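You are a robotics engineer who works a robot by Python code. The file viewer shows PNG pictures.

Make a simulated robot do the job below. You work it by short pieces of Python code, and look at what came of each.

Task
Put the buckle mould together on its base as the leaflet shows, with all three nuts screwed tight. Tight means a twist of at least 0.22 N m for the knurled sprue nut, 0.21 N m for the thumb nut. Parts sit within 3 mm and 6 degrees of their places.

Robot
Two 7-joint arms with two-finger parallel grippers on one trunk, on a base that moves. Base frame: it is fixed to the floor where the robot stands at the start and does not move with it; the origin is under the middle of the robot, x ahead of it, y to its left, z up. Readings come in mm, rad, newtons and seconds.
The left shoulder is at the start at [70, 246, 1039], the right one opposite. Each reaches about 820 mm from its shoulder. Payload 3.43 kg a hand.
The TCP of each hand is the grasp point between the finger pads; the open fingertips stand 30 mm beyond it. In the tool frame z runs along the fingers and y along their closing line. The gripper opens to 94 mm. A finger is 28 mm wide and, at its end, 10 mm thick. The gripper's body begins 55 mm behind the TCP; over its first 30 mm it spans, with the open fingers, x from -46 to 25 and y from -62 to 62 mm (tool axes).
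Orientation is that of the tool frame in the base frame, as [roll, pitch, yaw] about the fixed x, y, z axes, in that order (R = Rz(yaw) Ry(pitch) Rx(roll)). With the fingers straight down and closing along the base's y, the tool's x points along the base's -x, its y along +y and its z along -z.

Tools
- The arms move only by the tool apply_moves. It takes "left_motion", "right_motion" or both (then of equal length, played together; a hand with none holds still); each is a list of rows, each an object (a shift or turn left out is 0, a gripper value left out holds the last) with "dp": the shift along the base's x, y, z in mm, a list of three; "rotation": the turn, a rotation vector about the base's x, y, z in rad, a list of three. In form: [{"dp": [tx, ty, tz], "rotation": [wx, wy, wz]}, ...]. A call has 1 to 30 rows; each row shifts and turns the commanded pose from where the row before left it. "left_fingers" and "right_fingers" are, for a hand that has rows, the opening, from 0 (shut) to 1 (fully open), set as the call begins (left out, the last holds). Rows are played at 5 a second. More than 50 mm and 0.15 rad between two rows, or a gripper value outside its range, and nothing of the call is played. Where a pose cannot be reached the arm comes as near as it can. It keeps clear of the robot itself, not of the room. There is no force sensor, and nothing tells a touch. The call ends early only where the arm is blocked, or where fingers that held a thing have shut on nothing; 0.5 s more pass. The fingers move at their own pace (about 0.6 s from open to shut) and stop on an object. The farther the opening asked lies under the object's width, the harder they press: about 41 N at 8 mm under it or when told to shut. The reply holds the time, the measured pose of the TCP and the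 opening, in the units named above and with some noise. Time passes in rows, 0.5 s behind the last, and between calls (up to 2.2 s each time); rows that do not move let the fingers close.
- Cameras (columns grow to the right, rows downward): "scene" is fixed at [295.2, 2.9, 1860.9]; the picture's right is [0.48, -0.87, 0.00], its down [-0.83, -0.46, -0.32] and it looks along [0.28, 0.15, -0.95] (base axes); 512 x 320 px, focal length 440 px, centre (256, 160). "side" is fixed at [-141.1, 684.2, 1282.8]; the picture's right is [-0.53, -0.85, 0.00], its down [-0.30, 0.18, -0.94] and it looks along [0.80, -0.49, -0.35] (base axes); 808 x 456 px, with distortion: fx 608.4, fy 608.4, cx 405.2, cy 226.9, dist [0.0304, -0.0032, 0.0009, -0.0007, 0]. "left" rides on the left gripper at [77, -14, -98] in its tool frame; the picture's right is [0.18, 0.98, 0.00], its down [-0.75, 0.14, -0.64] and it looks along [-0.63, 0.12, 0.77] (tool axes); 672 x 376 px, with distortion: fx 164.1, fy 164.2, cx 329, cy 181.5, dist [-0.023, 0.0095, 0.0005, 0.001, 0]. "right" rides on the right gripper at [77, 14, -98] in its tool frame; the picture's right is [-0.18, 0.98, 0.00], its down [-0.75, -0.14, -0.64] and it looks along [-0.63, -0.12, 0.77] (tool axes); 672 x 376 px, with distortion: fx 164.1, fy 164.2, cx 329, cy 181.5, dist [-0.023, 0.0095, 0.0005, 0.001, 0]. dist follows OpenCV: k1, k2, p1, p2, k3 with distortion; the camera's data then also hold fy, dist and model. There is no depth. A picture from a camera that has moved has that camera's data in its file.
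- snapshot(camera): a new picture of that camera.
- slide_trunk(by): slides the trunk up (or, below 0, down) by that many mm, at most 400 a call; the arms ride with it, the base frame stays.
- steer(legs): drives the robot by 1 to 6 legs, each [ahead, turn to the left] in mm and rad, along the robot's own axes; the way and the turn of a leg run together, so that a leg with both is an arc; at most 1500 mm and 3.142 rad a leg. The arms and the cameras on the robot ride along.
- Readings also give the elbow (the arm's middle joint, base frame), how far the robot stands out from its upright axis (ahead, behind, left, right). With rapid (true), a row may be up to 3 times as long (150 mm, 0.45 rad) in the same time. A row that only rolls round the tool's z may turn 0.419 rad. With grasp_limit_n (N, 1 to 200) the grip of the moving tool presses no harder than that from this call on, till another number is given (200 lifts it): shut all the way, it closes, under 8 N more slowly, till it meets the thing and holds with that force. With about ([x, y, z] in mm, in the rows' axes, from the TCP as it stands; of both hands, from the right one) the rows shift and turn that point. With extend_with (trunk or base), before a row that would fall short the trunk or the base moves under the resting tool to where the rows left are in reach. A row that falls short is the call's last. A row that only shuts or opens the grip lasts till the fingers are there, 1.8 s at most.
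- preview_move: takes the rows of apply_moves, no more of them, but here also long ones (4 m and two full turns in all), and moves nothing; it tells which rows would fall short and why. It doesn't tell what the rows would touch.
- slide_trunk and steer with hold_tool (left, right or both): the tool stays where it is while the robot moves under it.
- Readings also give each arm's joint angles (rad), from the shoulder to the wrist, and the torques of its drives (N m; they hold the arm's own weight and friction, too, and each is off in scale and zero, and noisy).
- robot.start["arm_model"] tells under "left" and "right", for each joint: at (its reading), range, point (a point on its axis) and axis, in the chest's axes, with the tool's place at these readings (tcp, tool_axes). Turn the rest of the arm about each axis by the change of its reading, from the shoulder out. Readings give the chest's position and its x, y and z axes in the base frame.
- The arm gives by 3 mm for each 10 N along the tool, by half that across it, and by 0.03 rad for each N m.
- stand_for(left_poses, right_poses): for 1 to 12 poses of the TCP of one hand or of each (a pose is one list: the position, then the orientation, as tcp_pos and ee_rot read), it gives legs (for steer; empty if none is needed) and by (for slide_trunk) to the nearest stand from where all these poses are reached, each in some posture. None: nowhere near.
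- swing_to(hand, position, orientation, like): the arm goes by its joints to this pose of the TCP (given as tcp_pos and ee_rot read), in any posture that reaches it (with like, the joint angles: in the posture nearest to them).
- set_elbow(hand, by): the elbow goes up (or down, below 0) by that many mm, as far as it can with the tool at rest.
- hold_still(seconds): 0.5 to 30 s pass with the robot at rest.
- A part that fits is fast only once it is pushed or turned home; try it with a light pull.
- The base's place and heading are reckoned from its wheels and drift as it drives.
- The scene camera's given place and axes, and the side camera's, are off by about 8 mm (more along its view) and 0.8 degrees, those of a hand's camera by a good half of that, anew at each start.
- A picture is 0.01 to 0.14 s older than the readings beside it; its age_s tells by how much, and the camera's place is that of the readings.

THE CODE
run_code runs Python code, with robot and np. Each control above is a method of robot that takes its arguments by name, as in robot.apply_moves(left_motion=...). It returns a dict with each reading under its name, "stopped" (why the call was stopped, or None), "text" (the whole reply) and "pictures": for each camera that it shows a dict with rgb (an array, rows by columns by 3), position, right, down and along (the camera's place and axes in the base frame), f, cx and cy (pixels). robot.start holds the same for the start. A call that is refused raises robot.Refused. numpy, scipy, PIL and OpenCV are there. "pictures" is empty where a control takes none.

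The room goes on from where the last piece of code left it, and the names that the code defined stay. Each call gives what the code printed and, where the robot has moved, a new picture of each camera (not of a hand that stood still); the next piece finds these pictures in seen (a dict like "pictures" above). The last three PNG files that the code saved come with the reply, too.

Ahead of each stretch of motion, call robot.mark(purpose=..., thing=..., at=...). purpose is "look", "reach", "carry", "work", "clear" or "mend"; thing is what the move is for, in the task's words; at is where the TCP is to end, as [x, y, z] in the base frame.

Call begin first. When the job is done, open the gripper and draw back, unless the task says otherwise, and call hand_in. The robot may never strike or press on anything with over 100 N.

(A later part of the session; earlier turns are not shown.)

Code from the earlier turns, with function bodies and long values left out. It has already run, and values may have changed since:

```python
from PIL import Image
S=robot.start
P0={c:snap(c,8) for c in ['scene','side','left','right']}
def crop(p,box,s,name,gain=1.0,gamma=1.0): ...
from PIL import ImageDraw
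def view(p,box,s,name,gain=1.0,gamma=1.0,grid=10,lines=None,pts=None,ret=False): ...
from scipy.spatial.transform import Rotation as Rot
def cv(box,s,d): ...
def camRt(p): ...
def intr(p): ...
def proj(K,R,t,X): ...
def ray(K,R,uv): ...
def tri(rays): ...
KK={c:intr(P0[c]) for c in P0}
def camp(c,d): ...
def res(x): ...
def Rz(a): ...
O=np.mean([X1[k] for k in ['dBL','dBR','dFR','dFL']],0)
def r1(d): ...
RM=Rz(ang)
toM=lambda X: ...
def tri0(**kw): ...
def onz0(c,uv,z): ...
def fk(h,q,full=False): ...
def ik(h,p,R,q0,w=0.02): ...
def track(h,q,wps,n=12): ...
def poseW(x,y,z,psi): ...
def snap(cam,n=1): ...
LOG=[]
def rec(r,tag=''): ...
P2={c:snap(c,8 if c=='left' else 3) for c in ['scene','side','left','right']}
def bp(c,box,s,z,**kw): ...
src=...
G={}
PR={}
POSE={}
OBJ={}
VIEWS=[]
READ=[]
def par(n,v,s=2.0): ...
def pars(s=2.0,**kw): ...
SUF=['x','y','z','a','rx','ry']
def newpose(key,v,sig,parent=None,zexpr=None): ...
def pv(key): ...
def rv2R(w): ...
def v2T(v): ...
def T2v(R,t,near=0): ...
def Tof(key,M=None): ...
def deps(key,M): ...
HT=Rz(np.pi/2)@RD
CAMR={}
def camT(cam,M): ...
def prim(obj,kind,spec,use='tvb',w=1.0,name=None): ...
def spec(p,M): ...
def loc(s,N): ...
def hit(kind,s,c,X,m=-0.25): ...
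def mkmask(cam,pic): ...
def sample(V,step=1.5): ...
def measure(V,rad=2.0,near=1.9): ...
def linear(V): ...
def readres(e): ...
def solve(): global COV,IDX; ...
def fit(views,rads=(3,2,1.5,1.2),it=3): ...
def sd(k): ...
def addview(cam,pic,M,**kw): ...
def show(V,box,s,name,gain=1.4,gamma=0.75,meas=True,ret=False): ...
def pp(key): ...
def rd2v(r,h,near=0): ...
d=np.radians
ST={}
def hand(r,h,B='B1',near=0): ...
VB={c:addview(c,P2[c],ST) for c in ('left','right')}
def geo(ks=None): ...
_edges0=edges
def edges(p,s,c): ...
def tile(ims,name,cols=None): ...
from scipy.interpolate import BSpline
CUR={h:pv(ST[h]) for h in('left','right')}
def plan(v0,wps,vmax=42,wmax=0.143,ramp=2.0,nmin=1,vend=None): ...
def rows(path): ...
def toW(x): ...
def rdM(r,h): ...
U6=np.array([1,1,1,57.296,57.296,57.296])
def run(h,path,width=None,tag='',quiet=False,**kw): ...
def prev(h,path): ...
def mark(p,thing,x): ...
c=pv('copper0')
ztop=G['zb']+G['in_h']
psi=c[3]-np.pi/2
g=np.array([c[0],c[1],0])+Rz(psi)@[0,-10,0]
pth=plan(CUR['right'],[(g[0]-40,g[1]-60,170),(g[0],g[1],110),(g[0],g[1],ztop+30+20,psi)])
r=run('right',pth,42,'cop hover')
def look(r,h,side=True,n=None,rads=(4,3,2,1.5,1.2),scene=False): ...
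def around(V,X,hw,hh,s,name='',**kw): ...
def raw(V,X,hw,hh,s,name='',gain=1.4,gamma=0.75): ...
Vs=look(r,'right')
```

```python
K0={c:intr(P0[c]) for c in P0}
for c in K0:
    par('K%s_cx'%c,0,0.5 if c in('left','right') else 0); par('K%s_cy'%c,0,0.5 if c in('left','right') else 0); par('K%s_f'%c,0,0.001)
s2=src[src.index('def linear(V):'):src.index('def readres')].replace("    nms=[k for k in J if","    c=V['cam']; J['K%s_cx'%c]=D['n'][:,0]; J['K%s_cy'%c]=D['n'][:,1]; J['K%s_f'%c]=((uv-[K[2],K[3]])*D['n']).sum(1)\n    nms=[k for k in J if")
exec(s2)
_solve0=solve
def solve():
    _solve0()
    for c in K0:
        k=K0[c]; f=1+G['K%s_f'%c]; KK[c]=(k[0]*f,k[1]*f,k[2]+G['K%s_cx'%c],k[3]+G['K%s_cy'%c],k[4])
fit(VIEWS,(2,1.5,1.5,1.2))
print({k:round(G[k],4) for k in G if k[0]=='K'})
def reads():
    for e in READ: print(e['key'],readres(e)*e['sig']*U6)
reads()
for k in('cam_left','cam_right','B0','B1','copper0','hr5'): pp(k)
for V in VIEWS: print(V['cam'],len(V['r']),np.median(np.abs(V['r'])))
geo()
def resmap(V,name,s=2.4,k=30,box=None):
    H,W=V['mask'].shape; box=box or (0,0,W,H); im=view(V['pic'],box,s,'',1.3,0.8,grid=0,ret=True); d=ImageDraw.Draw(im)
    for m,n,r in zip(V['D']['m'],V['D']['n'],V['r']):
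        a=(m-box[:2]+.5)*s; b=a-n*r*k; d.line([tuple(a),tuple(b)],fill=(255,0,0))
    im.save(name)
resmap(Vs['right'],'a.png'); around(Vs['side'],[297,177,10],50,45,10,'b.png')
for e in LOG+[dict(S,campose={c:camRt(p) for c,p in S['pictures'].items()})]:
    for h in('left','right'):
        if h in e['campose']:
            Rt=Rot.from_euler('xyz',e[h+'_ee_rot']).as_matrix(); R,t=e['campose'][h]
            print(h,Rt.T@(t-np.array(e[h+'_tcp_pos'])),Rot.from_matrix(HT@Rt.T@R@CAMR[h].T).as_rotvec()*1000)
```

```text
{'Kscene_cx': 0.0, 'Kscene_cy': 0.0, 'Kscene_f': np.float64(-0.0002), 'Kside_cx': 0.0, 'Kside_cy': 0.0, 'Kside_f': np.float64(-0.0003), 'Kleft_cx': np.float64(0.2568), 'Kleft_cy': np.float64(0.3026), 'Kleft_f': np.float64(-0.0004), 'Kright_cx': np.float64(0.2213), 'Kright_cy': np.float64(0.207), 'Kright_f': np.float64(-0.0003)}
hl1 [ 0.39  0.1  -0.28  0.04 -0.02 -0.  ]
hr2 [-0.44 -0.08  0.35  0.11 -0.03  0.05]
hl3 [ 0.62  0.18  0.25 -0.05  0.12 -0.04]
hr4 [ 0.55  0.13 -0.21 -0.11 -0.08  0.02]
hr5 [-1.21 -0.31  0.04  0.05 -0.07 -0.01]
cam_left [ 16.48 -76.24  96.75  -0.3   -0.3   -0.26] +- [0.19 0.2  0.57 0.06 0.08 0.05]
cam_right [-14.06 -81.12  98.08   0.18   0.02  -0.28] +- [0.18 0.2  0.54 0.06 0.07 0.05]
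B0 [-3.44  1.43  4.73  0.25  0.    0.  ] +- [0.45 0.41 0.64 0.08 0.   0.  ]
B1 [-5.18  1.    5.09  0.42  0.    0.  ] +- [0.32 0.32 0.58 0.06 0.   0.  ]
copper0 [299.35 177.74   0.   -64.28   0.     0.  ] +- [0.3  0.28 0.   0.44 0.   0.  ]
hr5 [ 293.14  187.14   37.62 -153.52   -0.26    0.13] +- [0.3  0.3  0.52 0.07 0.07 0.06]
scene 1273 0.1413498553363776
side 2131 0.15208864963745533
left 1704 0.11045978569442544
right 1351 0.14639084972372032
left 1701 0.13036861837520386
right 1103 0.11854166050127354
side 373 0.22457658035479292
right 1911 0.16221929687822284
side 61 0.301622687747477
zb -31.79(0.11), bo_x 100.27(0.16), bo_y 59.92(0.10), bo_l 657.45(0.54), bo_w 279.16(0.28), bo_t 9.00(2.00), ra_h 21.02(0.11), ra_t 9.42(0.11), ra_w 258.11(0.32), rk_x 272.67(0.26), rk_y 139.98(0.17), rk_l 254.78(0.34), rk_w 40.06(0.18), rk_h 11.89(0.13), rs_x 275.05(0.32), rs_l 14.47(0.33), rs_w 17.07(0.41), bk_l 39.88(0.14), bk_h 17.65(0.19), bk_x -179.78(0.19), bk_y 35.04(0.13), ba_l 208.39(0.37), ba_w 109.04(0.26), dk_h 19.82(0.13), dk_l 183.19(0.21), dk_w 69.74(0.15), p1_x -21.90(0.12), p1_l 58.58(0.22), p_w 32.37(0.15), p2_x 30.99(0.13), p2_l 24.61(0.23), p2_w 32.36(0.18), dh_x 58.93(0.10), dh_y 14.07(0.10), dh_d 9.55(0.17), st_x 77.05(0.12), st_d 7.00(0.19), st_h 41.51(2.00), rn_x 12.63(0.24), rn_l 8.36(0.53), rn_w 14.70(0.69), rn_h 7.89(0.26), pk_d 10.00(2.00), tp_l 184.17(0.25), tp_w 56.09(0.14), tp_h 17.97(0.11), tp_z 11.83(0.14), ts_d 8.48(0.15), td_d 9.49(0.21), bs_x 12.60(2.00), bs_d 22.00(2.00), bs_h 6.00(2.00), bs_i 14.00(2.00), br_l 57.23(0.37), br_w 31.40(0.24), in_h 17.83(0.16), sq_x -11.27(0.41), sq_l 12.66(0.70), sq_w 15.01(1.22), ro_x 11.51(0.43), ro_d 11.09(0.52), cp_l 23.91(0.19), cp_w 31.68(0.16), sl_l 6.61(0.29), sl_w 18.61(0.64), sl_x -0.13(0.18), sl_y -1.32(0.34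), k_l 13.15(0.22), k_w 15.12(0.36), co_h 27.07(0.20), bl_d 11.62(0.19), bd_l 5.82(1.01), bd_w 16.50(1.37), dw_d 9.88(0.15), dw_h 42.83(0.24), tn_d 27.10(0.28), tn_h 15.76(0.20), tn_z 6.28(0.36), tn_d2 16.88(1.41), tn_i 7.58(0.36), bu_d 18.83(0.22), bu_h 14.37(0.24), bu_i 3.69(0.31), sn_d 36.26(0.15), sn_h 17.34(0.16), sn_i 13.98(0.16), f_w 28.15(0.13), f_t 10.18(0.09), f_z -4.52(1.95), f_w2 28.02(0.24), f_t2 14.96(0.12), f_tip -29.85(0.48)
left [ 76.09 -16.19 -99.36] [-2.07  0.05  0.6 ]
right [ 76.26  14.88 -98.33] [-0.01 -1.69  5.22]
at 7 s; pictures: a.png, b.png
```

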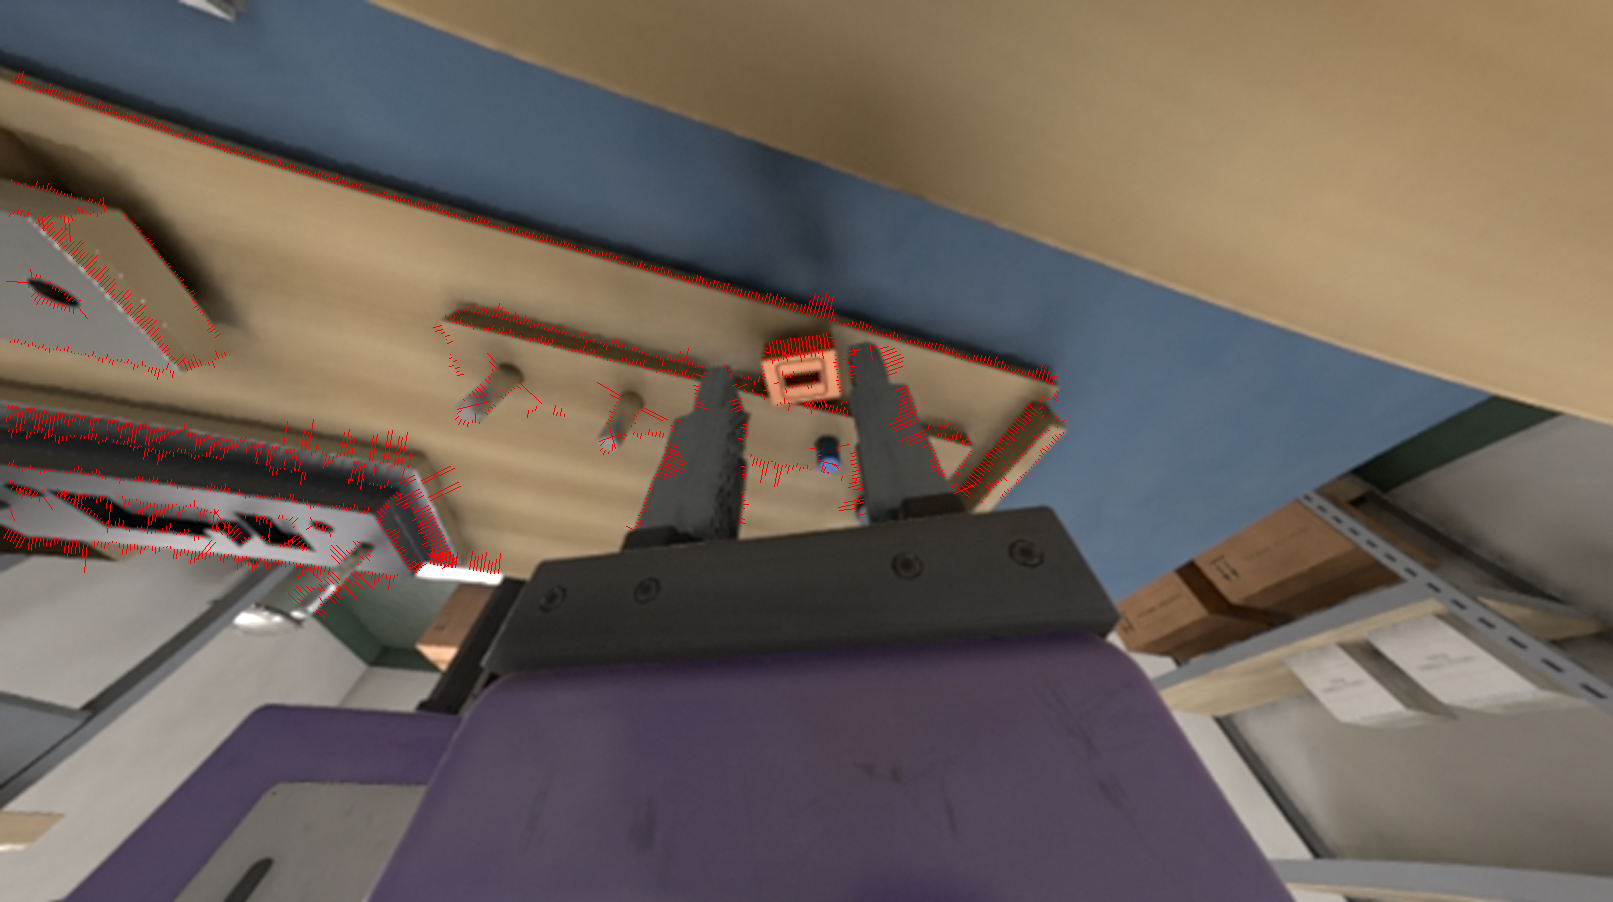

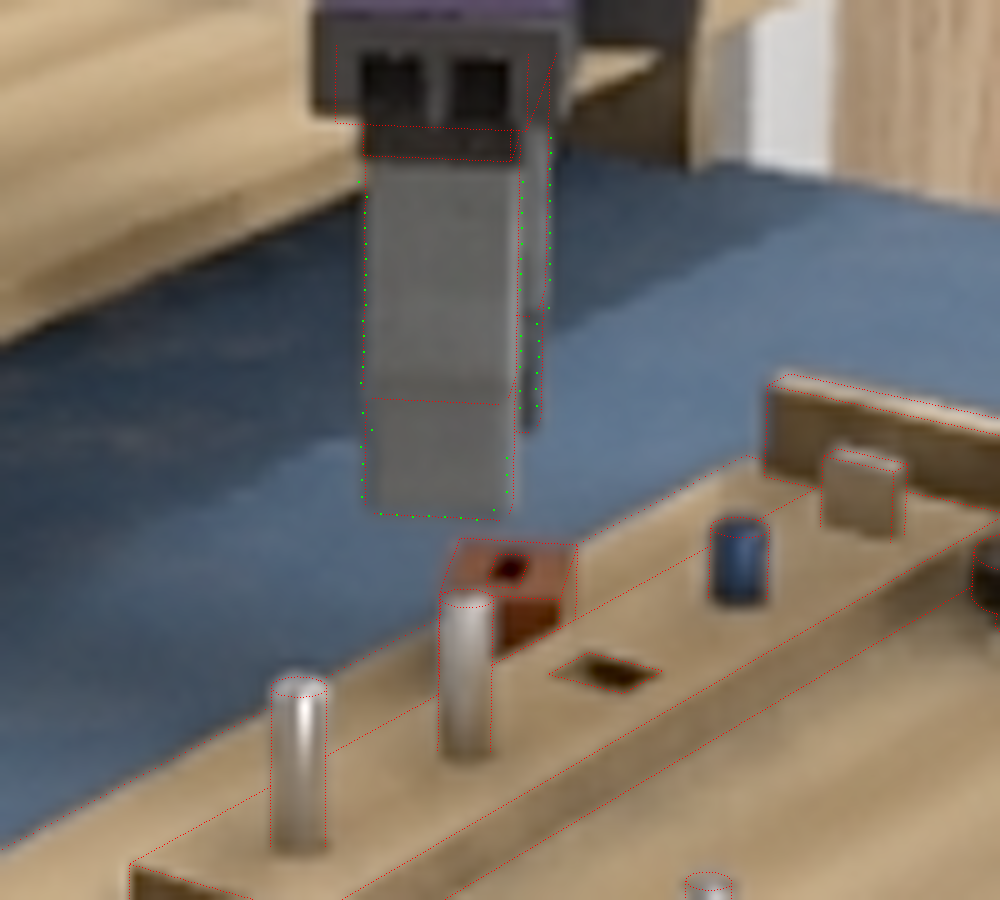

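```python
par('sl_x',0,0); par('sl_y',0,0); par('sl_w',16,1)
for c in K0: par('K%s_b'%c,0,0.5)
s1=src[src.index('def measure('):src.index('def linear(V):')].replace("    D={k:v[ok] for k,v in D.items()}\n    cnt","    Lm=prof.mean(2); La=Lm[I,np.clip(j-6,0,len(ss)-1)]; Lb=Lm[I,np.clip(j+6,0,len(ss)-1)]; D['con']=(La-Lb)/(np.abs(La+Lb)+10)\n    D={k:v[ok] for k,v in D.items()}\n    cnt")
exec(s1)
s3=s2.replace("r=((uv-D['m'])*D['n']).sum(1)","r=((uv-D['m'])*D['n']).sum(1)+G['K%s_b'%V['cam']]*D['con']").replace("c=V['cam']; J[","c=V['cam']; J['K%s_b'%c]=D['con']; J[")
exec(s3)
for o in('copper','brass','black'): OBJ[o][0]['use']='tv'
fit(VIEWS,(2,1.5,1.5,1.2))
print({k:round(float(G[k]),4) for k in G if k[0]=='K'}); reads()
print([round(float(np.median(np.abs(V['r']))),3) for V in VIEWS]); geo()
CUR['right']=pv(ST['right'])
c=pv('copper0'); ztop=G['zb']+G['in_h']; psi=c[3]-np.pi/2
g=np.array([c[0],c[1],ztop+30-6.5])+Rz(psi)@[0,-10.5,0]
print('finger corner y',(g+Rz(psi)@[31.3,14,0])[1],'rack back',G['rk_y']+G['rk_w']/2,'tip z',g[2]-30,'rack top',G['zb']+G['rk_h'])
r=run('right',plan(CUR['right'],[(*g,psi)],vmax=14),None,'cop down')
def grip(h,w,tag='',**kw): return run(h,[CUR[h],CUR[h]],w,tag,**kw)
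Vs=look(r,'right',rads=(2,1.5,1.2))
def rel(o,h):
    Rh,th=Tof(ST[h],ST); R,t=Tof(ST[o],ST); return T2v(Rh.T@R,Rh.T@(t-th))
print(rel('copper','right')*U6)
tile([around(Vs['right'],[297,177,-14],40,35,10),around(Vs['side'],[297,177,-14],30,35,10)],'b.png')
```

```text
{'Kscene_cx': 0.0, 'Kscene_cy': 0.0, 'Kscene_f': -0.0002, 'Kside_cx': 0.0, 'Kside_cy': 0.0, 'Kside_f': -0.0003, 'Kleft_cx': 0.2361, 'Kleft_cy': 0.2098, 'Kleft_f': -0.0004, 'Kright_cx': 0.2346, 'Kright_cy': 0.157, 'Kright_f': -0.0002, 'Kscene_b': 0.2133, 'Kside_b': 0.2148, 'Kleft_b': 0.1411, 'Kright_b': 0.4002}
hl1 [ 0.4   0.09 -0.3   0.04 -0.03  0.  ]
hr2 [-0.46 -0.07  0.37  0.11 -0.01  0.04]
hl3 [ 0.57  0.11  0.2  -0.03  0.12 -0.05]
hr4 [ 0.48  0.24 -0.2  -0.1  -0.06  0.02]
hr5 [-1.09 -0.35  0.07  0.02 -0.05  0.  ]
[0.135, 0.132, 0.106, 0.124, 0.114, 0.086, 0.217, 0.108, 0.193]
zb -32.12(0.10), bo_x 100.29(0.15), bo_y 59.87(0.10), bo_l 657.21(0.54), bo_w 279.06(0.28), bo_t 9.00(2.00), ra_h 21.21(0.12), ra_t 9.18(0.12), ra_w 258.08(0.32), rk_x 272.56(0.26), rk_y 140.01(0.17), rk_l 254.51(0.33), rk_w 39.90(0.17), rk_h 12.25(0.13), rs_x 274.97(0.30), rs_l 14.99(0.32), rs_w 17.72(0.37), bk_l 39.77(0.14), bk_h 17.81(0.19), bk_x -179.73(0.19), bk_y 35.04(0.13), ba_l 208.40(0.37), ba_w 108.99(0.26), dk_h 19.92(0.13), dk_l 183.40(0.21), dk_w 69.89(0.15), p1_x -22.00(0.12), p1_l 59.01(0.22), p_w 32.88(0.16), p2_x 30.90(0.13), p2_l 25.24(0.24), p2_w 32.96(0.19), dh_x 58.91(0.10), dh_y 14.05(0.09), dh_d 10.26(0.17), st_x 76.98(0.11), st_d 7.00(0.19), st_h 41.50(2.00), rn_x 12.64(0.24), rn_l 8.04(0.49), rn_w 15.70(0.68), rn_h 7.86(0.25), pk_d 10.00(2.00), tp_l 183.99(0.24), tp_w 56.01(0.14), tp_h 17.83(0.11), tp_z 12.20(0.14), ts_d 9.12(0.16), td_d 10.23(0.23), bs_x 12.60(2.00), bs_d 22.00(2.00), bs_h 6.00(2.00), bs_i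 14.00(2.00), br_l 58.28(0.43), br_w 31.54(0.26), in_h 18.26(0.16), sq_x -11.73(0.42), sq_l 13.42(0.70), sq_w 15.23(1.22), ro_x 11.02(0.43), ro_d 11.73(0.51), cp_l 23.79(0.19), cp_w 31.42(0.16), sl_l 7.20(0.30), sl_w 16.27(0.53), sl_x 0.00(0.00), sl_y 0.00(0.00), k_l 13.49(0.23), k_w 15.52(0.37), co_h 27.36(0.20), bl_d 12.00(0.19), bd_l 5.58(1.02), bd_w 17.07(1.19), dw_d 10.01(0.15), dw_h 42.99(0.25), tn_d 27.62(0.29), tn_h 16.03(0.19), tn_z 6.47(0.36), tn_d2 16.95(1.19), tn_i 8.31(0.36), bu_d 18.54(0.20), bu_h 14.49(0.23), bu_i 4.05(0.32), sn_d 36.26(0.15), sn_h 17.57(0.15), sn_i 14.43(0.17), f_w 28.25(0.13), f_t 10.21(0.09), f_z -4.50(1.95), f_w2 27.92(0.23), f_t2 15.10(0.12), f_tip -29.85(0.48)
finger corner y 161.03103884639071 rack back 159.96678760994257 tip z -20.359058724620915 rack top -19.868769116023362
cop down t 8.1 stop None cmd [ 294.82  187.25    9.64 -154.22    0.      0.  ] read-cmd [-0.14  0.42  0.31  0.16  0.14  0.36] w 42.4 
   q [1.932, 0.489, 0.946, 1.045, 1.593, 1.63, -0.538] tau [21.2, -0.3, 7.54, -5.04, 0.04, 0.02, 0.11] [-619.0, 221.0]
hr6 seen-cmd [0.14 1.14 0.4  0.13 0.26 0.22] read-seen [-0.23 -0.49 -0.1   0.04 -0.12  0.14] res [0.1, 0.31]
[  0.72  11.72 -42.08  89.85   0.33   0.09]
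at 8 s; pictures: scene, right, side, b.png
```

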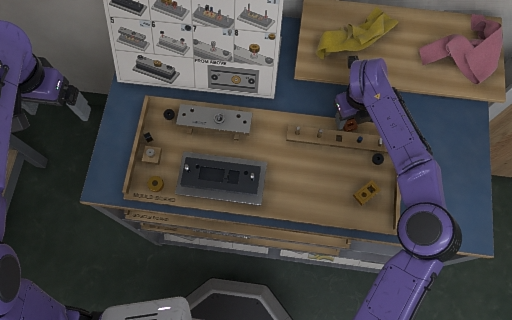

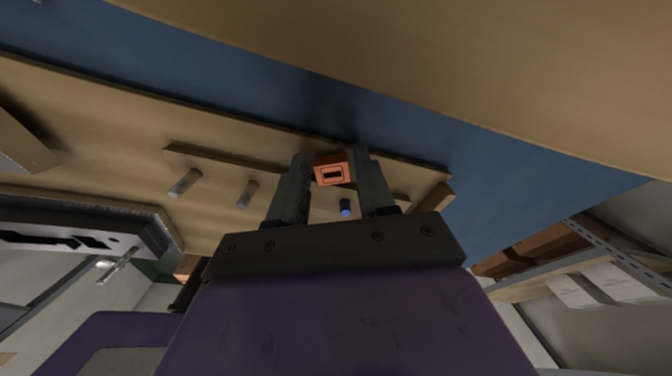

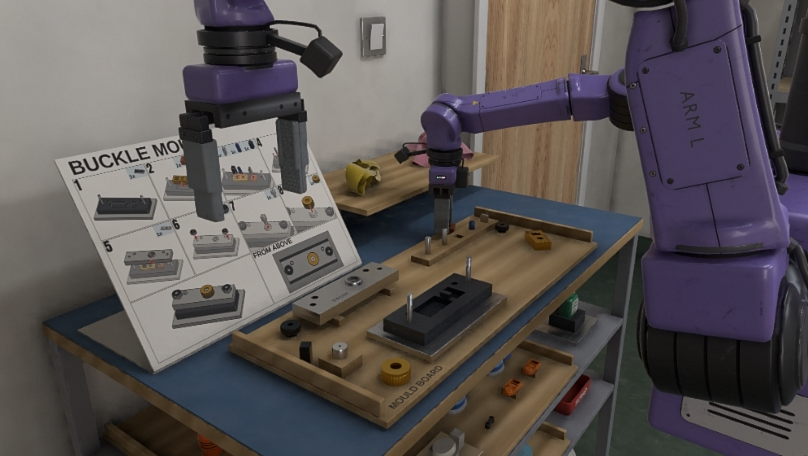

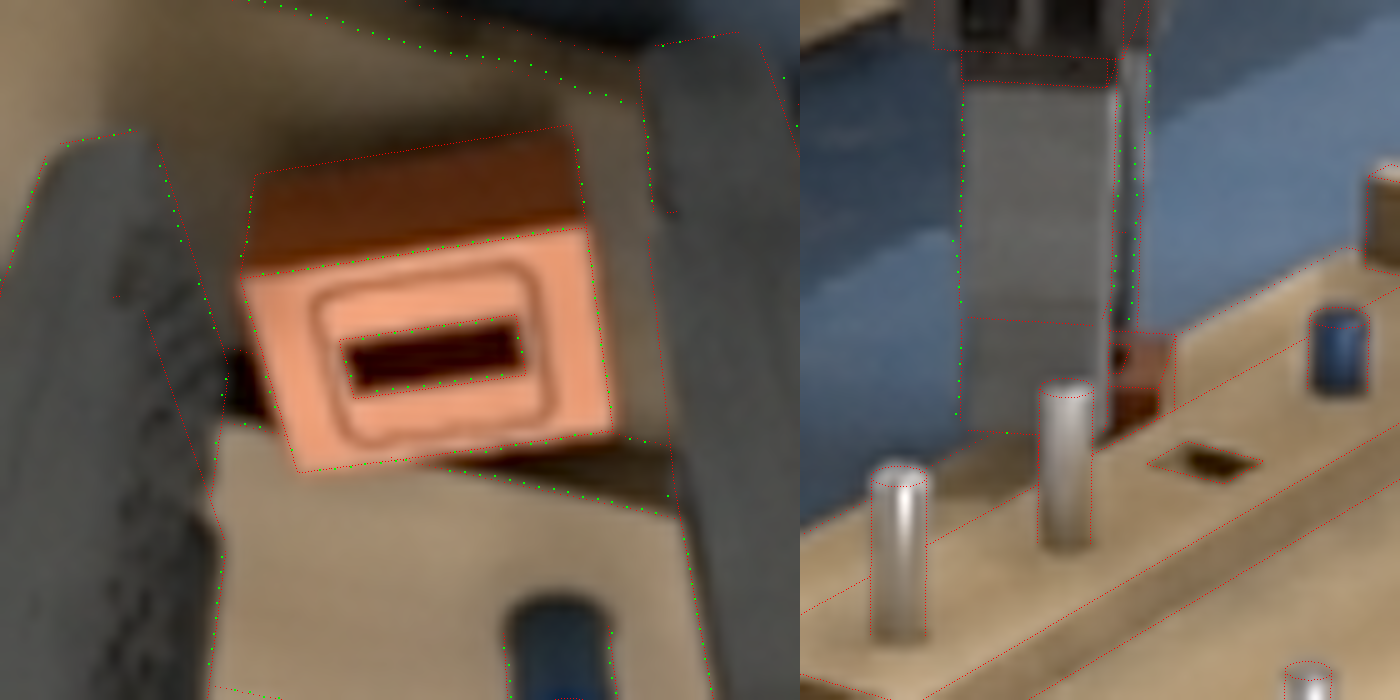

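```python
r=grip('right',0,'cop grip',grasp_limit_n=30)
NO=[0]
def attach(o,h,sig=(1.5,1.5,0.3,0.03,0.01,0.01),v=None):
    NO[0]+=1; v=rel(o,h) if v is None else v
    ST[o]=newpose('%sH%d'%(o,NO[0]),v,sig,parent=h); return ST[o]
def place(o,v,sig,zexpr=None):
    NO[0]+=1; ST[o]=newpose('%sW%d'%(o,NO[0]),v,sig,zexpr=zexpr); return ST[o]
place('copper',pv('copper0'),[1,1,0.1,0.03,0.005,0.005],'zb')
Vs=look(r,'right',rads=(2,1.5,1.2))
print(rel('copper','right')*U6, G[ST['WR']]); pp(ST['copper'])
tile([around(Vs['right'],[297,177,-14],40,35,10),around(Vs['side'],[297,177,-14],30,35,10)],'b.png')
```

```text
cop grip t 9.4 stop None cmd [ 294.82  187.25    9.64 -154.22    0.      0.  ] read-cmd [-0.33  0.85 -0.1  -0.35  0.14 -0.16] w 31.6 
   q [1.932, 0.485, 0.942, 1.045, 1.59, 1.63, -0.525] tau [21.65, -0.83, 6.88, -5.02, -0.01, 0.0, 0.12] [-619.0, 221.0]
hr7 seen-cmd [-0.18  1.26 -0.04 -0.32  0.27 -0.19] read-seen [-0.16 -0.3  -0.05 -0.01 -0.13  0.03] res [0.1, 0.28]
[ -0.01  11.79 -41.67  90.21   0.17  -0.29] 31.422754690487896
copperW1 [299.85 178.06  -0.01 -64.33  -0.01  -0.  ] +- [0.28 0.29 0.1  0.66 0.27 0.28]
at 9 s; pictures: scene, right, side, b.png
```

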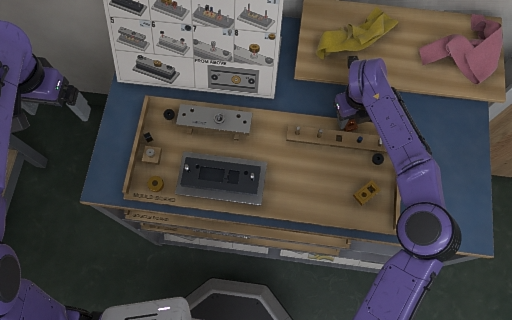

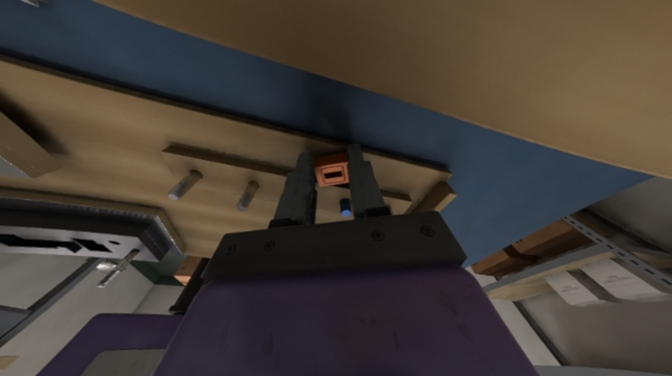

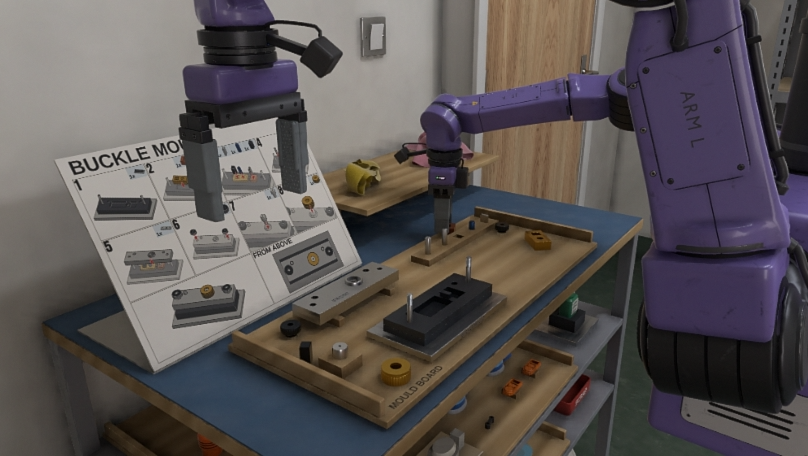

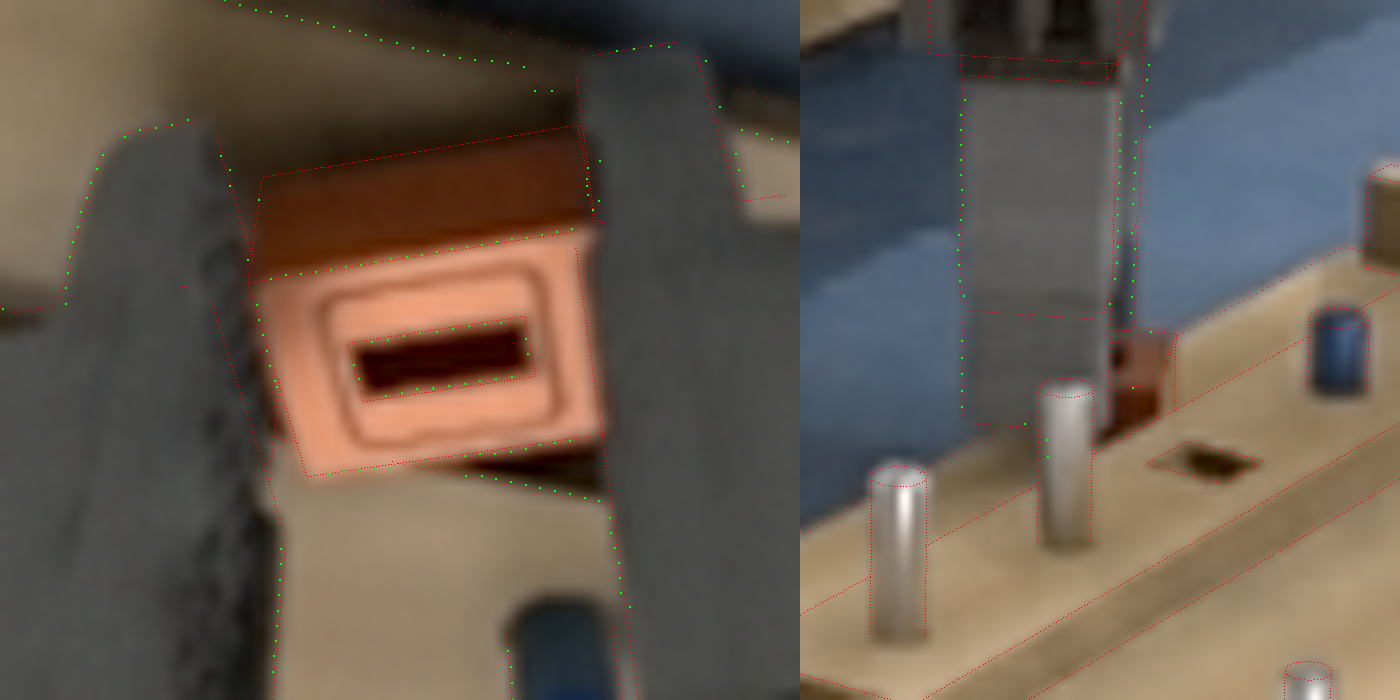

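```python
for V in VIEWS[6:]:
    if V['cam']=='side': V['w']=0.3; linear(V)
v=rel('copper','right'); v[3]=np.pi/2; v[5]=0
attach('copper','right',(0.5,0.5,0.25,0.004,0.01,0.004),v)
def hand_for(o,h,x,y,z,a):
    R,t=v2T(rel(o,h)); Rh=Rz(a)@R.T; return T2v(Rh,np.array([x,y,z])-Rh@t,CUR[h][3])
def look(r,h,side=True,n=None,rads=(3,2,1.5,1.2),ws=0.4):
    k=hand(r,h,near=CUR[h][3]); Vs={h:addview(h,snap(h,n or (8 if h=='left' else 3)),ST)}
    fit([Vs[h]],rads)
    if side:
        Vs['side']=addview('side',snap('side',3),ST,w=ws,skip=[o for o in OBJ if ST.get(o) and ST[o]==o+'0' or (o in('left','right') and o!=h)])
        fit(list(Vs.values()),(1.2,1.2))
    print(k,'seen-cmd',(pv(k)-CUR[h])*U6,'read-seen',(rdM(r,h)-pv(k))*U6,'res',[round(float(np.median(np.abs(V['r']))),2) for V in Vs.values()])
    return Vs
def where(o): return T2v(*Tof(ST[o],ST))*U6
CUR['right']=(pv('hr6')+pv('hr7'))/2
tg=hand_for('copper','right',G['p2_x'],0,11,0); c0=CUR['right']
mark('carry','copper insert',hand_for('copper','right',G['p2_x'],0,-10,0))
pth=plan(c0,[(c0[0],c0[1],70),(c0[0]-30,c0[1]-20,125),(tg[0]+10,tg[1]+20,135),(tg[0],tg[1],100),tg],vmax=32,ramp=3)
print(np.round(pth[:,:3]).T)
r=run('right',pth,None,'cop carry')
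Vs=look(r,'right'); print(where('copper')); pp(ST['copper']); pp('B1')
show(Vs['right'],(150,0,500,240),4.4,'a.png')
tile([around(Vs['right'],[31,0,15],40,35,10),around(Vs['side'],[31,0,15],35,35,10)],'b.png')
```

```text
[[295. 295. 294. 291. 280. 260. 237. 213. 188. 162. 137. 112.  87.  63.  40.  24.  20.  19.  19.]
 [188. 188. 188. 186. 179. 166. 151. 136. 120. 104.  88.  71.  55.  38.  20.   6.   1.   0.  -0.]
 [ 10.  15.  30.  54.  81. 100. 112. 118. 123. 126. 128. 128. 127. 124. 116.  97.  73.  58.  53.]]
cop carry t 13.6 stop None cmd [ 19.25  -0.01  52.71 -90.     0.     0.17] read-cmd [ 0.94 -2.01 -0.06  0.02 -0.03 -0.12] w 31.6 
   q [2.105, 0.222, 1.19, 1.644, 1.625, 1.569, -0.777] tau [16.87, 2.6, 8.95, -5.1, 0.07, 0.01, 0.04] [-619.0, 221.0]
hr8 seen-cmd [ 1.55 -2.18 -0.12  0.02  0.1  -0.18] read-seen [-0.47  0.12 -0.02  0.02 -0.13  0.07] res [0.13, 0.17]
[32.52 -2.04 10.92  0.01  0.07 -0.17]
copperH2 [ -0.07  11.72 -41.67  90.     0.16  -0.03] +- [0.12 0.26 0.23 0.22 0.45 0.22]
B1 [-4.99  1.13  4.78  0.42  0.    0.  ] +- [0.24 0.24 0.39 0.05 0.   0.  ]
at 14 s; pictures: scene, right, side, a.png, b.png
```

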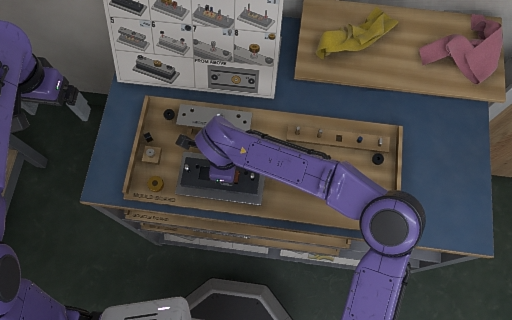

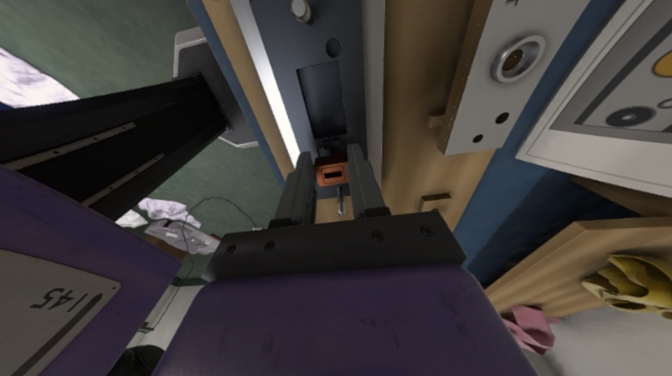

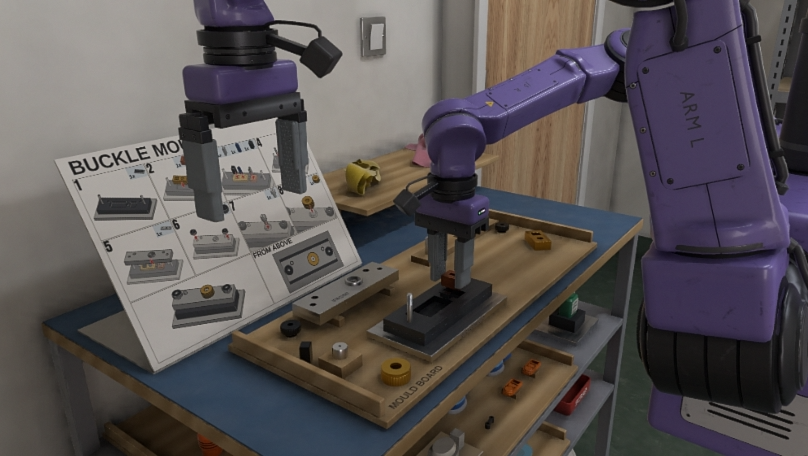

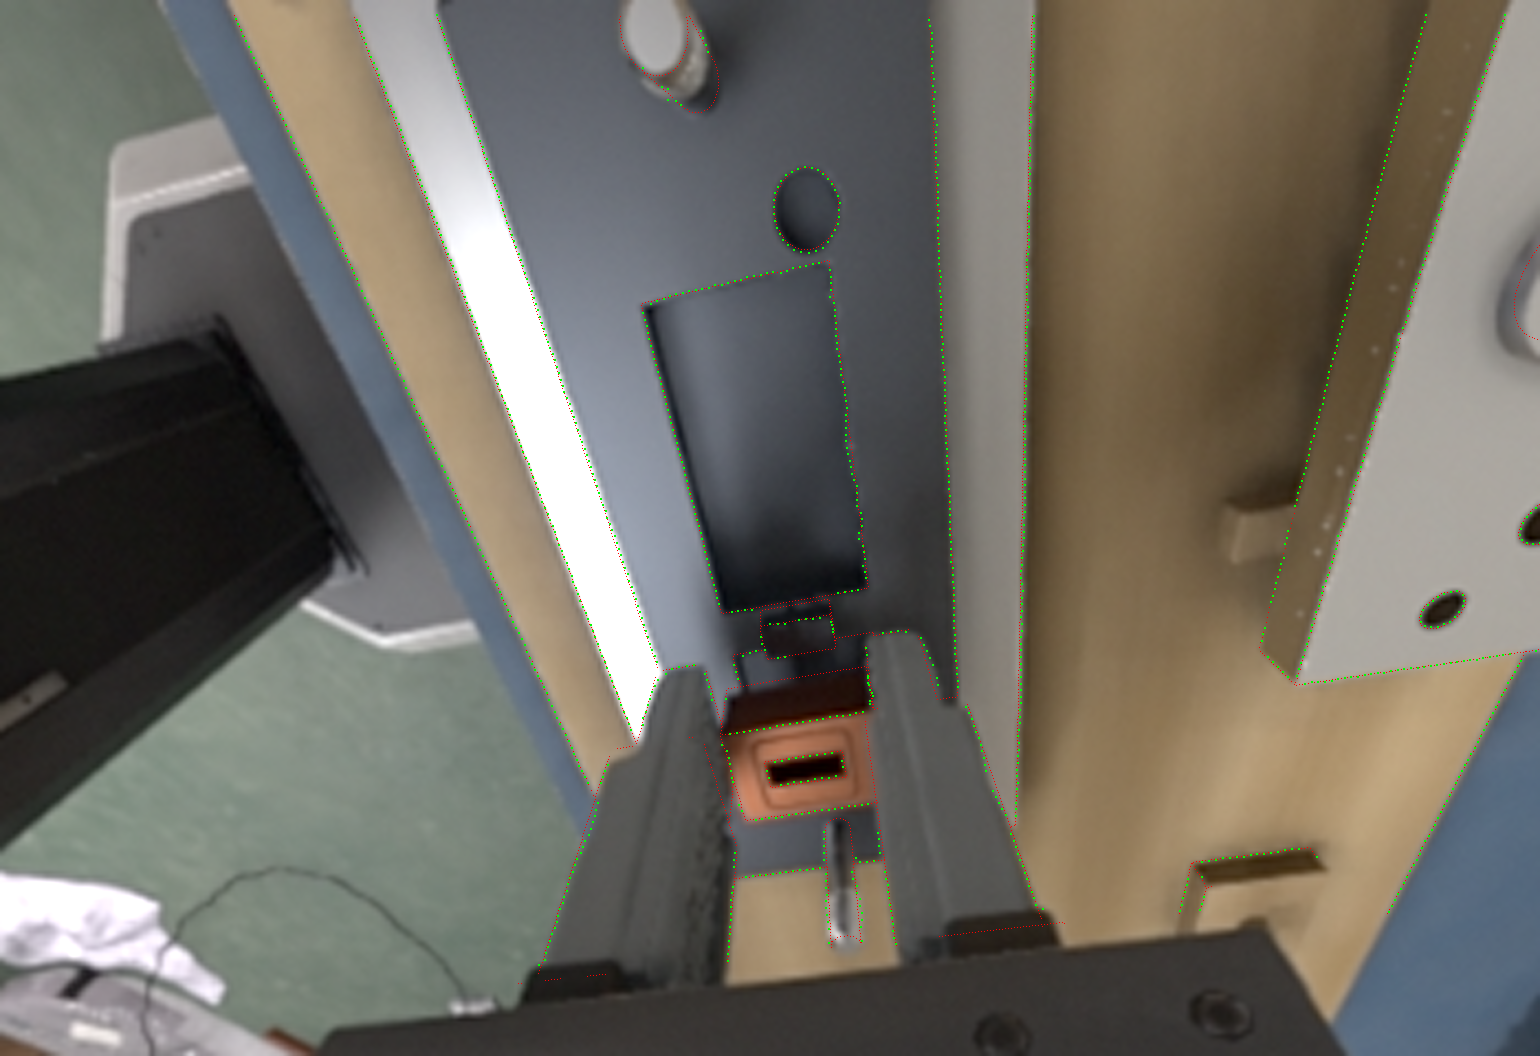

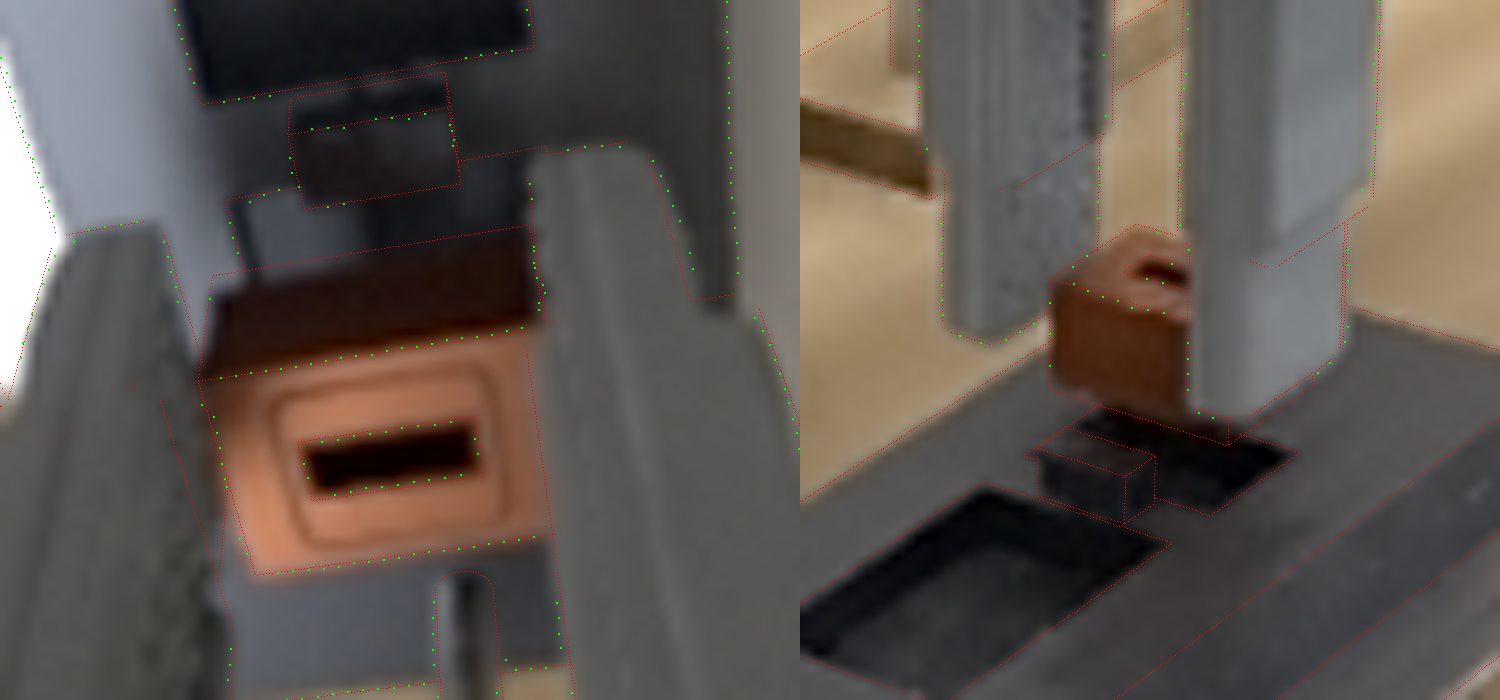

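```python
fit(VIEWS,(1.2,)); geo('p1_x p1_l p_w p2_x p2_l p2_w cp_l cp_w in_h dh_x dh_y dh_d st_x st_d'); reads()
def moveobj(o,h,x,y,z,a,tag,vmax=6,via=None,**kw):
    CUR[h]=pv(ST[h]); tg=hand_for(o,h,x,y,z,a)
    w=[tg] if via is None else [(tg[0],tg[1],CUR[h][2]+via*(tg[2]-CUR[h][2])),tg]
    return run(h,plan(CUR[h],w,vmax=vmax,ramp=1),None,tag,**kw)
r=moveobj('copper','right',G['p2_x'],0,1.5,0,'cop mouth',via=0.5)
Vs=look(r,'right'); print(where('copper'))
```

```text
p1_x -21.92(0.09), p1_l 59.30(0.16), p_w 33.19(0.11), p2_x 30.95(0.10), p2_l 25.14(0.17), p2_w 33.10(0.16), cp_l 23.69(0.13), cp_w 31.42(0.10), in_h 18.24(0.14), dh_x 58.87(0.08), dh_y 13.98(0.07), dh_d 10.53(0.12), st_x 76.88(0.09), st_d 7.21(0.13)
hl1 [ 0.43  0.1  -0.35  0.03 -0.02 -0.03]
hr2 [-0.49 -0.08  0.42  0.12 -0.   -0.03]
hl3 [ 0.47  0.16  0.17 -0.04  0.13 -0.07]
hr4 [ 0.36  0.19 -0.22 -0.09 -0.04 -0.02]
hr5 [-1.45 -0.82  0.04  0.03 -0.11  0.02]
hr6 [ 0.05  0.32  0.06 -0.05  0.07 -0.13]
hr7 [ 0.08  0.26  0.    0.01  0.11 -0.02]
hr8 [ 0.46 -0.11  0.02 -0.02  0.12 -0.07]
cop mouth t 14.7 stop None cmd [ 19.35  -0.09  43.21 -90.     0.03   0.17] read-cmd [-1.36  1.09 -0.57 -0.02 -0.06 -0.11] w 31.6 
   q [2.084, 0.211, 1.183, 1.634, 1.616, 1.552, -0.768] tau [16.94, 1.92, 9.02, -4.83, -0.02, -0.05, 0.14] [-619.0, 221.0]
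hr9 seen-cmd [-0.7   0.59 -1.15  0.01 -0.01 -0.18] read-seen [-0.55  0.4   0.47 -0.02 -0.05  0.07] res [0.12, 0.16]
[30.39  0.58  0.38  0.01 -0.02 -0.22]
at 15 s; pictures: scene, right, side
```

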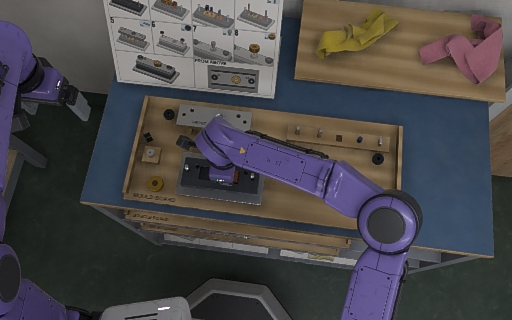

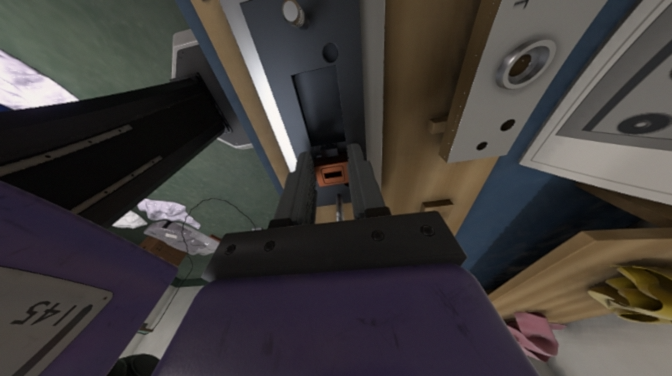

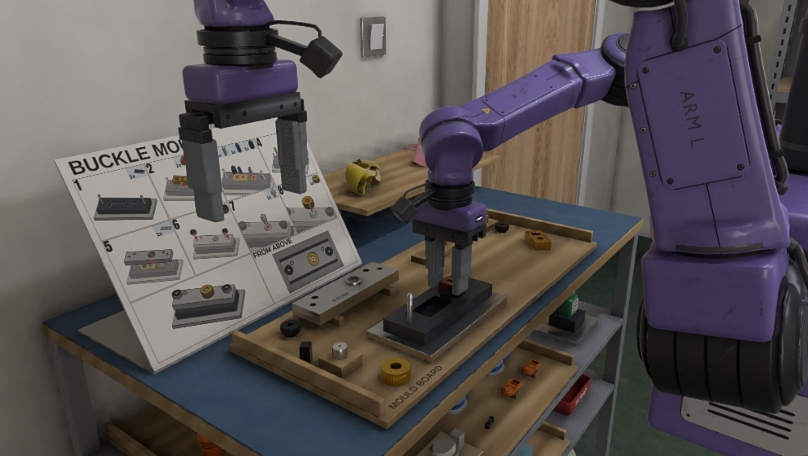

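```python
def trust(h,g): CUR[h]=CUR[h]+np.array(g)*(pv(ST[h])-CUR[h])
def moveobj(o,h,x,y,z,a,tag,vmax=6,via=None,**kw):
    tg=hand_for(o,h,x,y,z,a)
    p=plan(CUR[h],[tg],vmax=vmax,ramp=1)
    if via is not None:
        s=np.clip((p[:,2]-p[0,2])/(p[-1,2]-p[0,2])/via,0,1)[:,None]; z=p[:,2].copy(); p=p[0]+s*(p[-1]-p[0]); p[:,2]=z
    return run(h,p,None,tag,**kw)
trust('right',0.55)
r=moveobj('copper','right',G['p2_x'],0,-12,0,'cop in',vmax=3,via=0.1)
ST_old=ST['copper']; attach('copper','right',(0.2,0.5,0.5,0.004,0.01,0.004))
Vs=look(r,'right'); print(where('copper')); pp(ST['copper'])
tile([around(Vs['right'],[31,0,5],40,35,10),around(Vs['side'],[31,0,5],35,35,10)],'b.png')
```

```text
cop in t 16.3 stop None cmd [ 19.34  -0.09  29.72 -89.99   0.03   0.21] read-cmd [ 1.25  0.78  7.11 -0.19  0.17  0.13] w 31.7 
   q [2.07, 0.215, 1.18, 1.639, 1.609, 1.534, -0.757] tau [9.38, -1.24, 5.17, -1.28, 0.46, -0.69, 0.15] [-619.0, 221.0]
hr10 seen-cmd [ 1.07  0.17  6.77 -0.12  0.19  0.15] read-seen [ 0.15  0.51  0.27 -0.06 -0.02 -0.02] res [0.11, 0.15]
[31.61  0.12 -5.24 -0.07  0.24  0.13]
copperH3 [  0.11  11.45 -41.66  90.05   0.23   0.02] +- [0.13 0.32 0.37 0.22 0.54 0.22]
at 16 s; pictures: scene, right, side, b.png
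```

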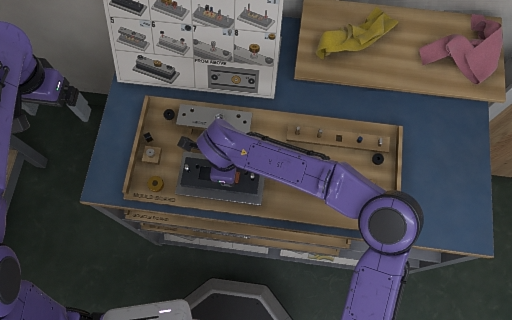

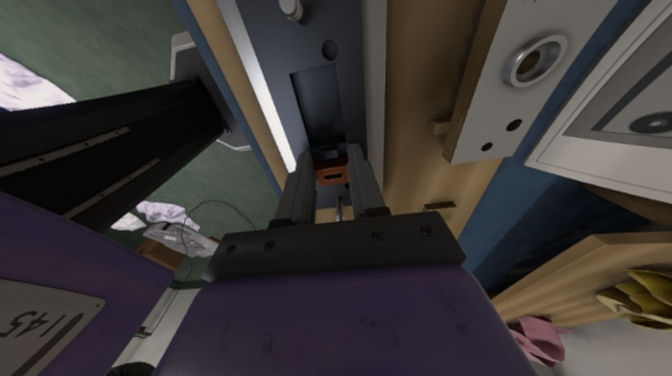

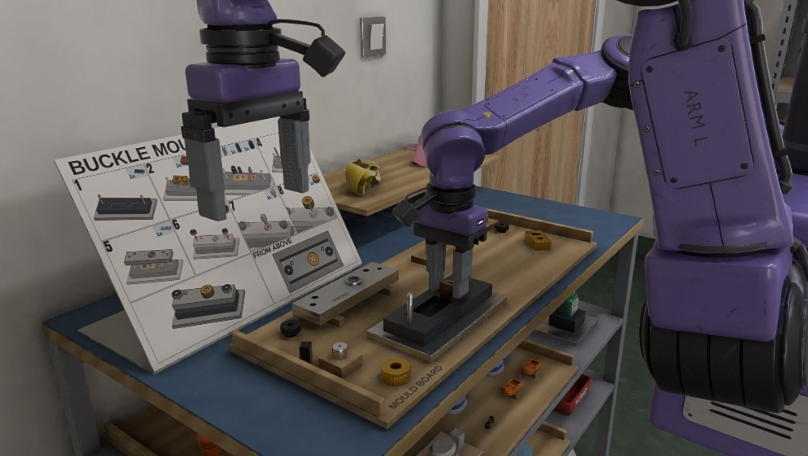

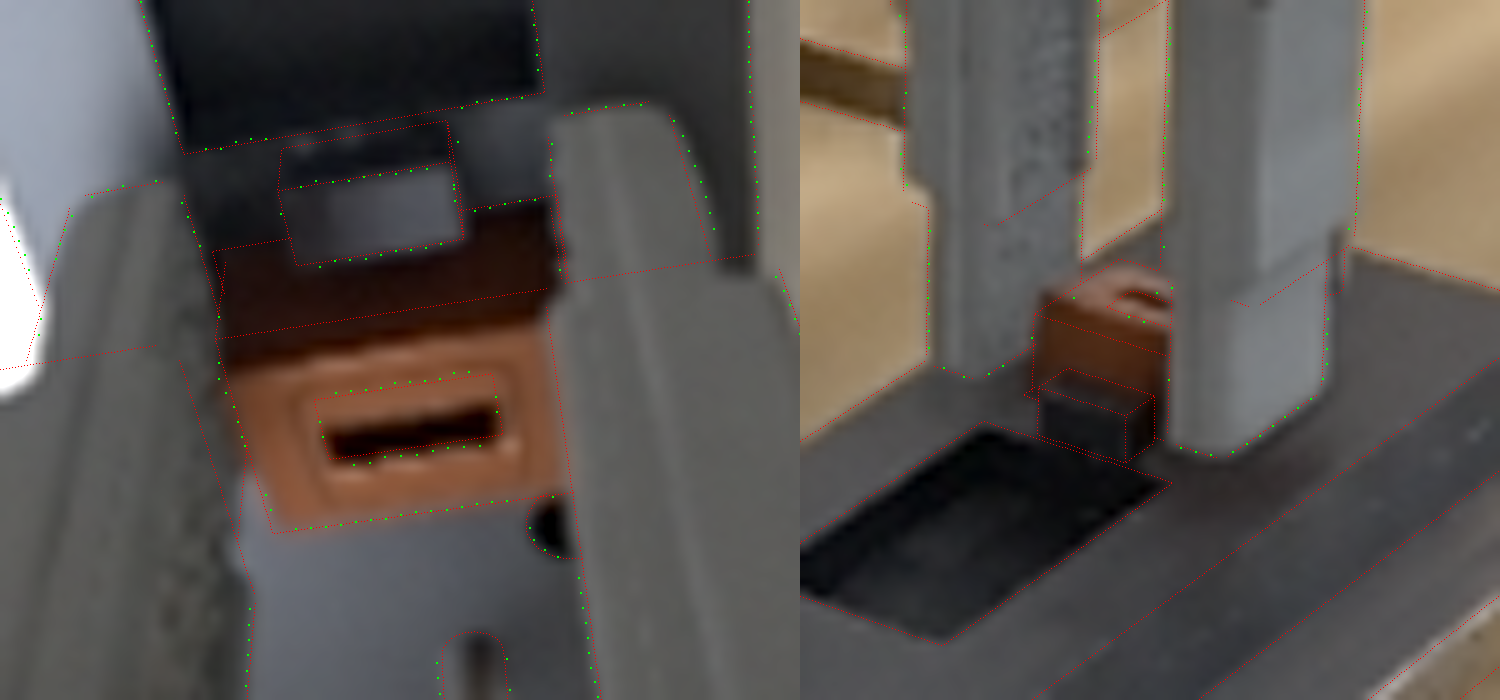

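```python
k=ST['copper']
def setp(k,v=None,sig=None):
    for i,s in enumerate(SUF):
        n=k+'_'+s; par(n,G[n] if v is None else v[i],PR[n][1] if sig is None else sig[i])
setp(k,[0,10.3,-38.8,np.pi/2,d(-13),0],[0.3,4,4,0.004,0.3,0.004])
fit(list(Vs.values()),(3,2,1.5,1.2)); pp(k); print(where('copper')); pp(ST['right'])
def corners(o,l,w,h):
    R,t=Tof(ST[o],ST); return np.array([R@[sx*l/2,sy*w/2,z]+t for z in(0,h) for sx in(-1,1) for sy in(-1,1)])
print(corners('copper',G['cp_l'],G['cp_w'],G['in_h']), G['p2_x']-G['p2_l']/2,G['p2_x']+G['p2_l']/2)
tile([around(Vs['right'],[31,0,5],40,35,10),around(Vs['side'],[31,0,5],25,25,14)],'b.png')
print(r['text'])
```

```text
copperH3 [ -0.2    8.78 -39.95  89.98 -12.    -0.02] +- [0.12 0.5  0.58 0.22 0.7  0.22]
[28.95  0.43 -3.56 -0.11  0.23 12.36]
hr10 [ 20.42   0.1   36.45 -90.11   0.23   0.36] +- [0.11 0.06 0.32 0.05 0.04 0.06]
[[ 17.33 -15.28  -1.07]
 [ 17.4   16.18  -0.96]
 [ 40.49 -15.31  -6.15]
 [ 40.56  16.15  -6.04]
 [ 21.24 -15.35  16.76]
 [ 21.31  16.11  16.87]
 [ 44.4  -15.39  11.68]
 [ 44.47  16.08  11.79]] 18.331697231167695 43.513946581536736
time_s: 16.3
left_tcp_pos: [424.1, 511.0, 1121.4]
left_ee_rot: [3.139, 0.001, -2.767]
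left_width: 93.9
left_joint angles: [2.957, 0.03, -0.237, 1.497, 0.557, -1.756, 0.302]
left_joint torques: [10.44, -3.25, 0.62, -9.01, 0.03, 0.03, 0.18]
left_elbow: [149.6, 317.9, 1318.5]
right_tcp_pos: [520.9, 204.6, 901.0]
right_ee_rot: [3.138, -0.006, 1.939]
right_width: 31.7
right_joint angles: [2.07, 0.215, 1.18, 1.639, 1.609, 1.534, -0.757]
right_joint torques: [9.38, -1.24, 5.17, -1.28, 0.46, -0.69, 0.15]
right_elbow: [516.6, -120.6, 1168.6]
right joints allow a turn about the tool's z of: [3.665, -2.269]
trunk travel left (down, up): [-619.0, 221.0]
robot x, y, heading: [108.6, 19.8, 0.376]
stands out: [527.0, 272.0, 402.0, 349.0]
chest position: [105.4, 18.0, 1039.0]
chest axes: [[0.9308, 0.3656, 0.0016], [-0.3656, 0.9308, 0.0012], [-0.0011, -0.0017, 1.0]]
at 16 s; pictures: b.png
```

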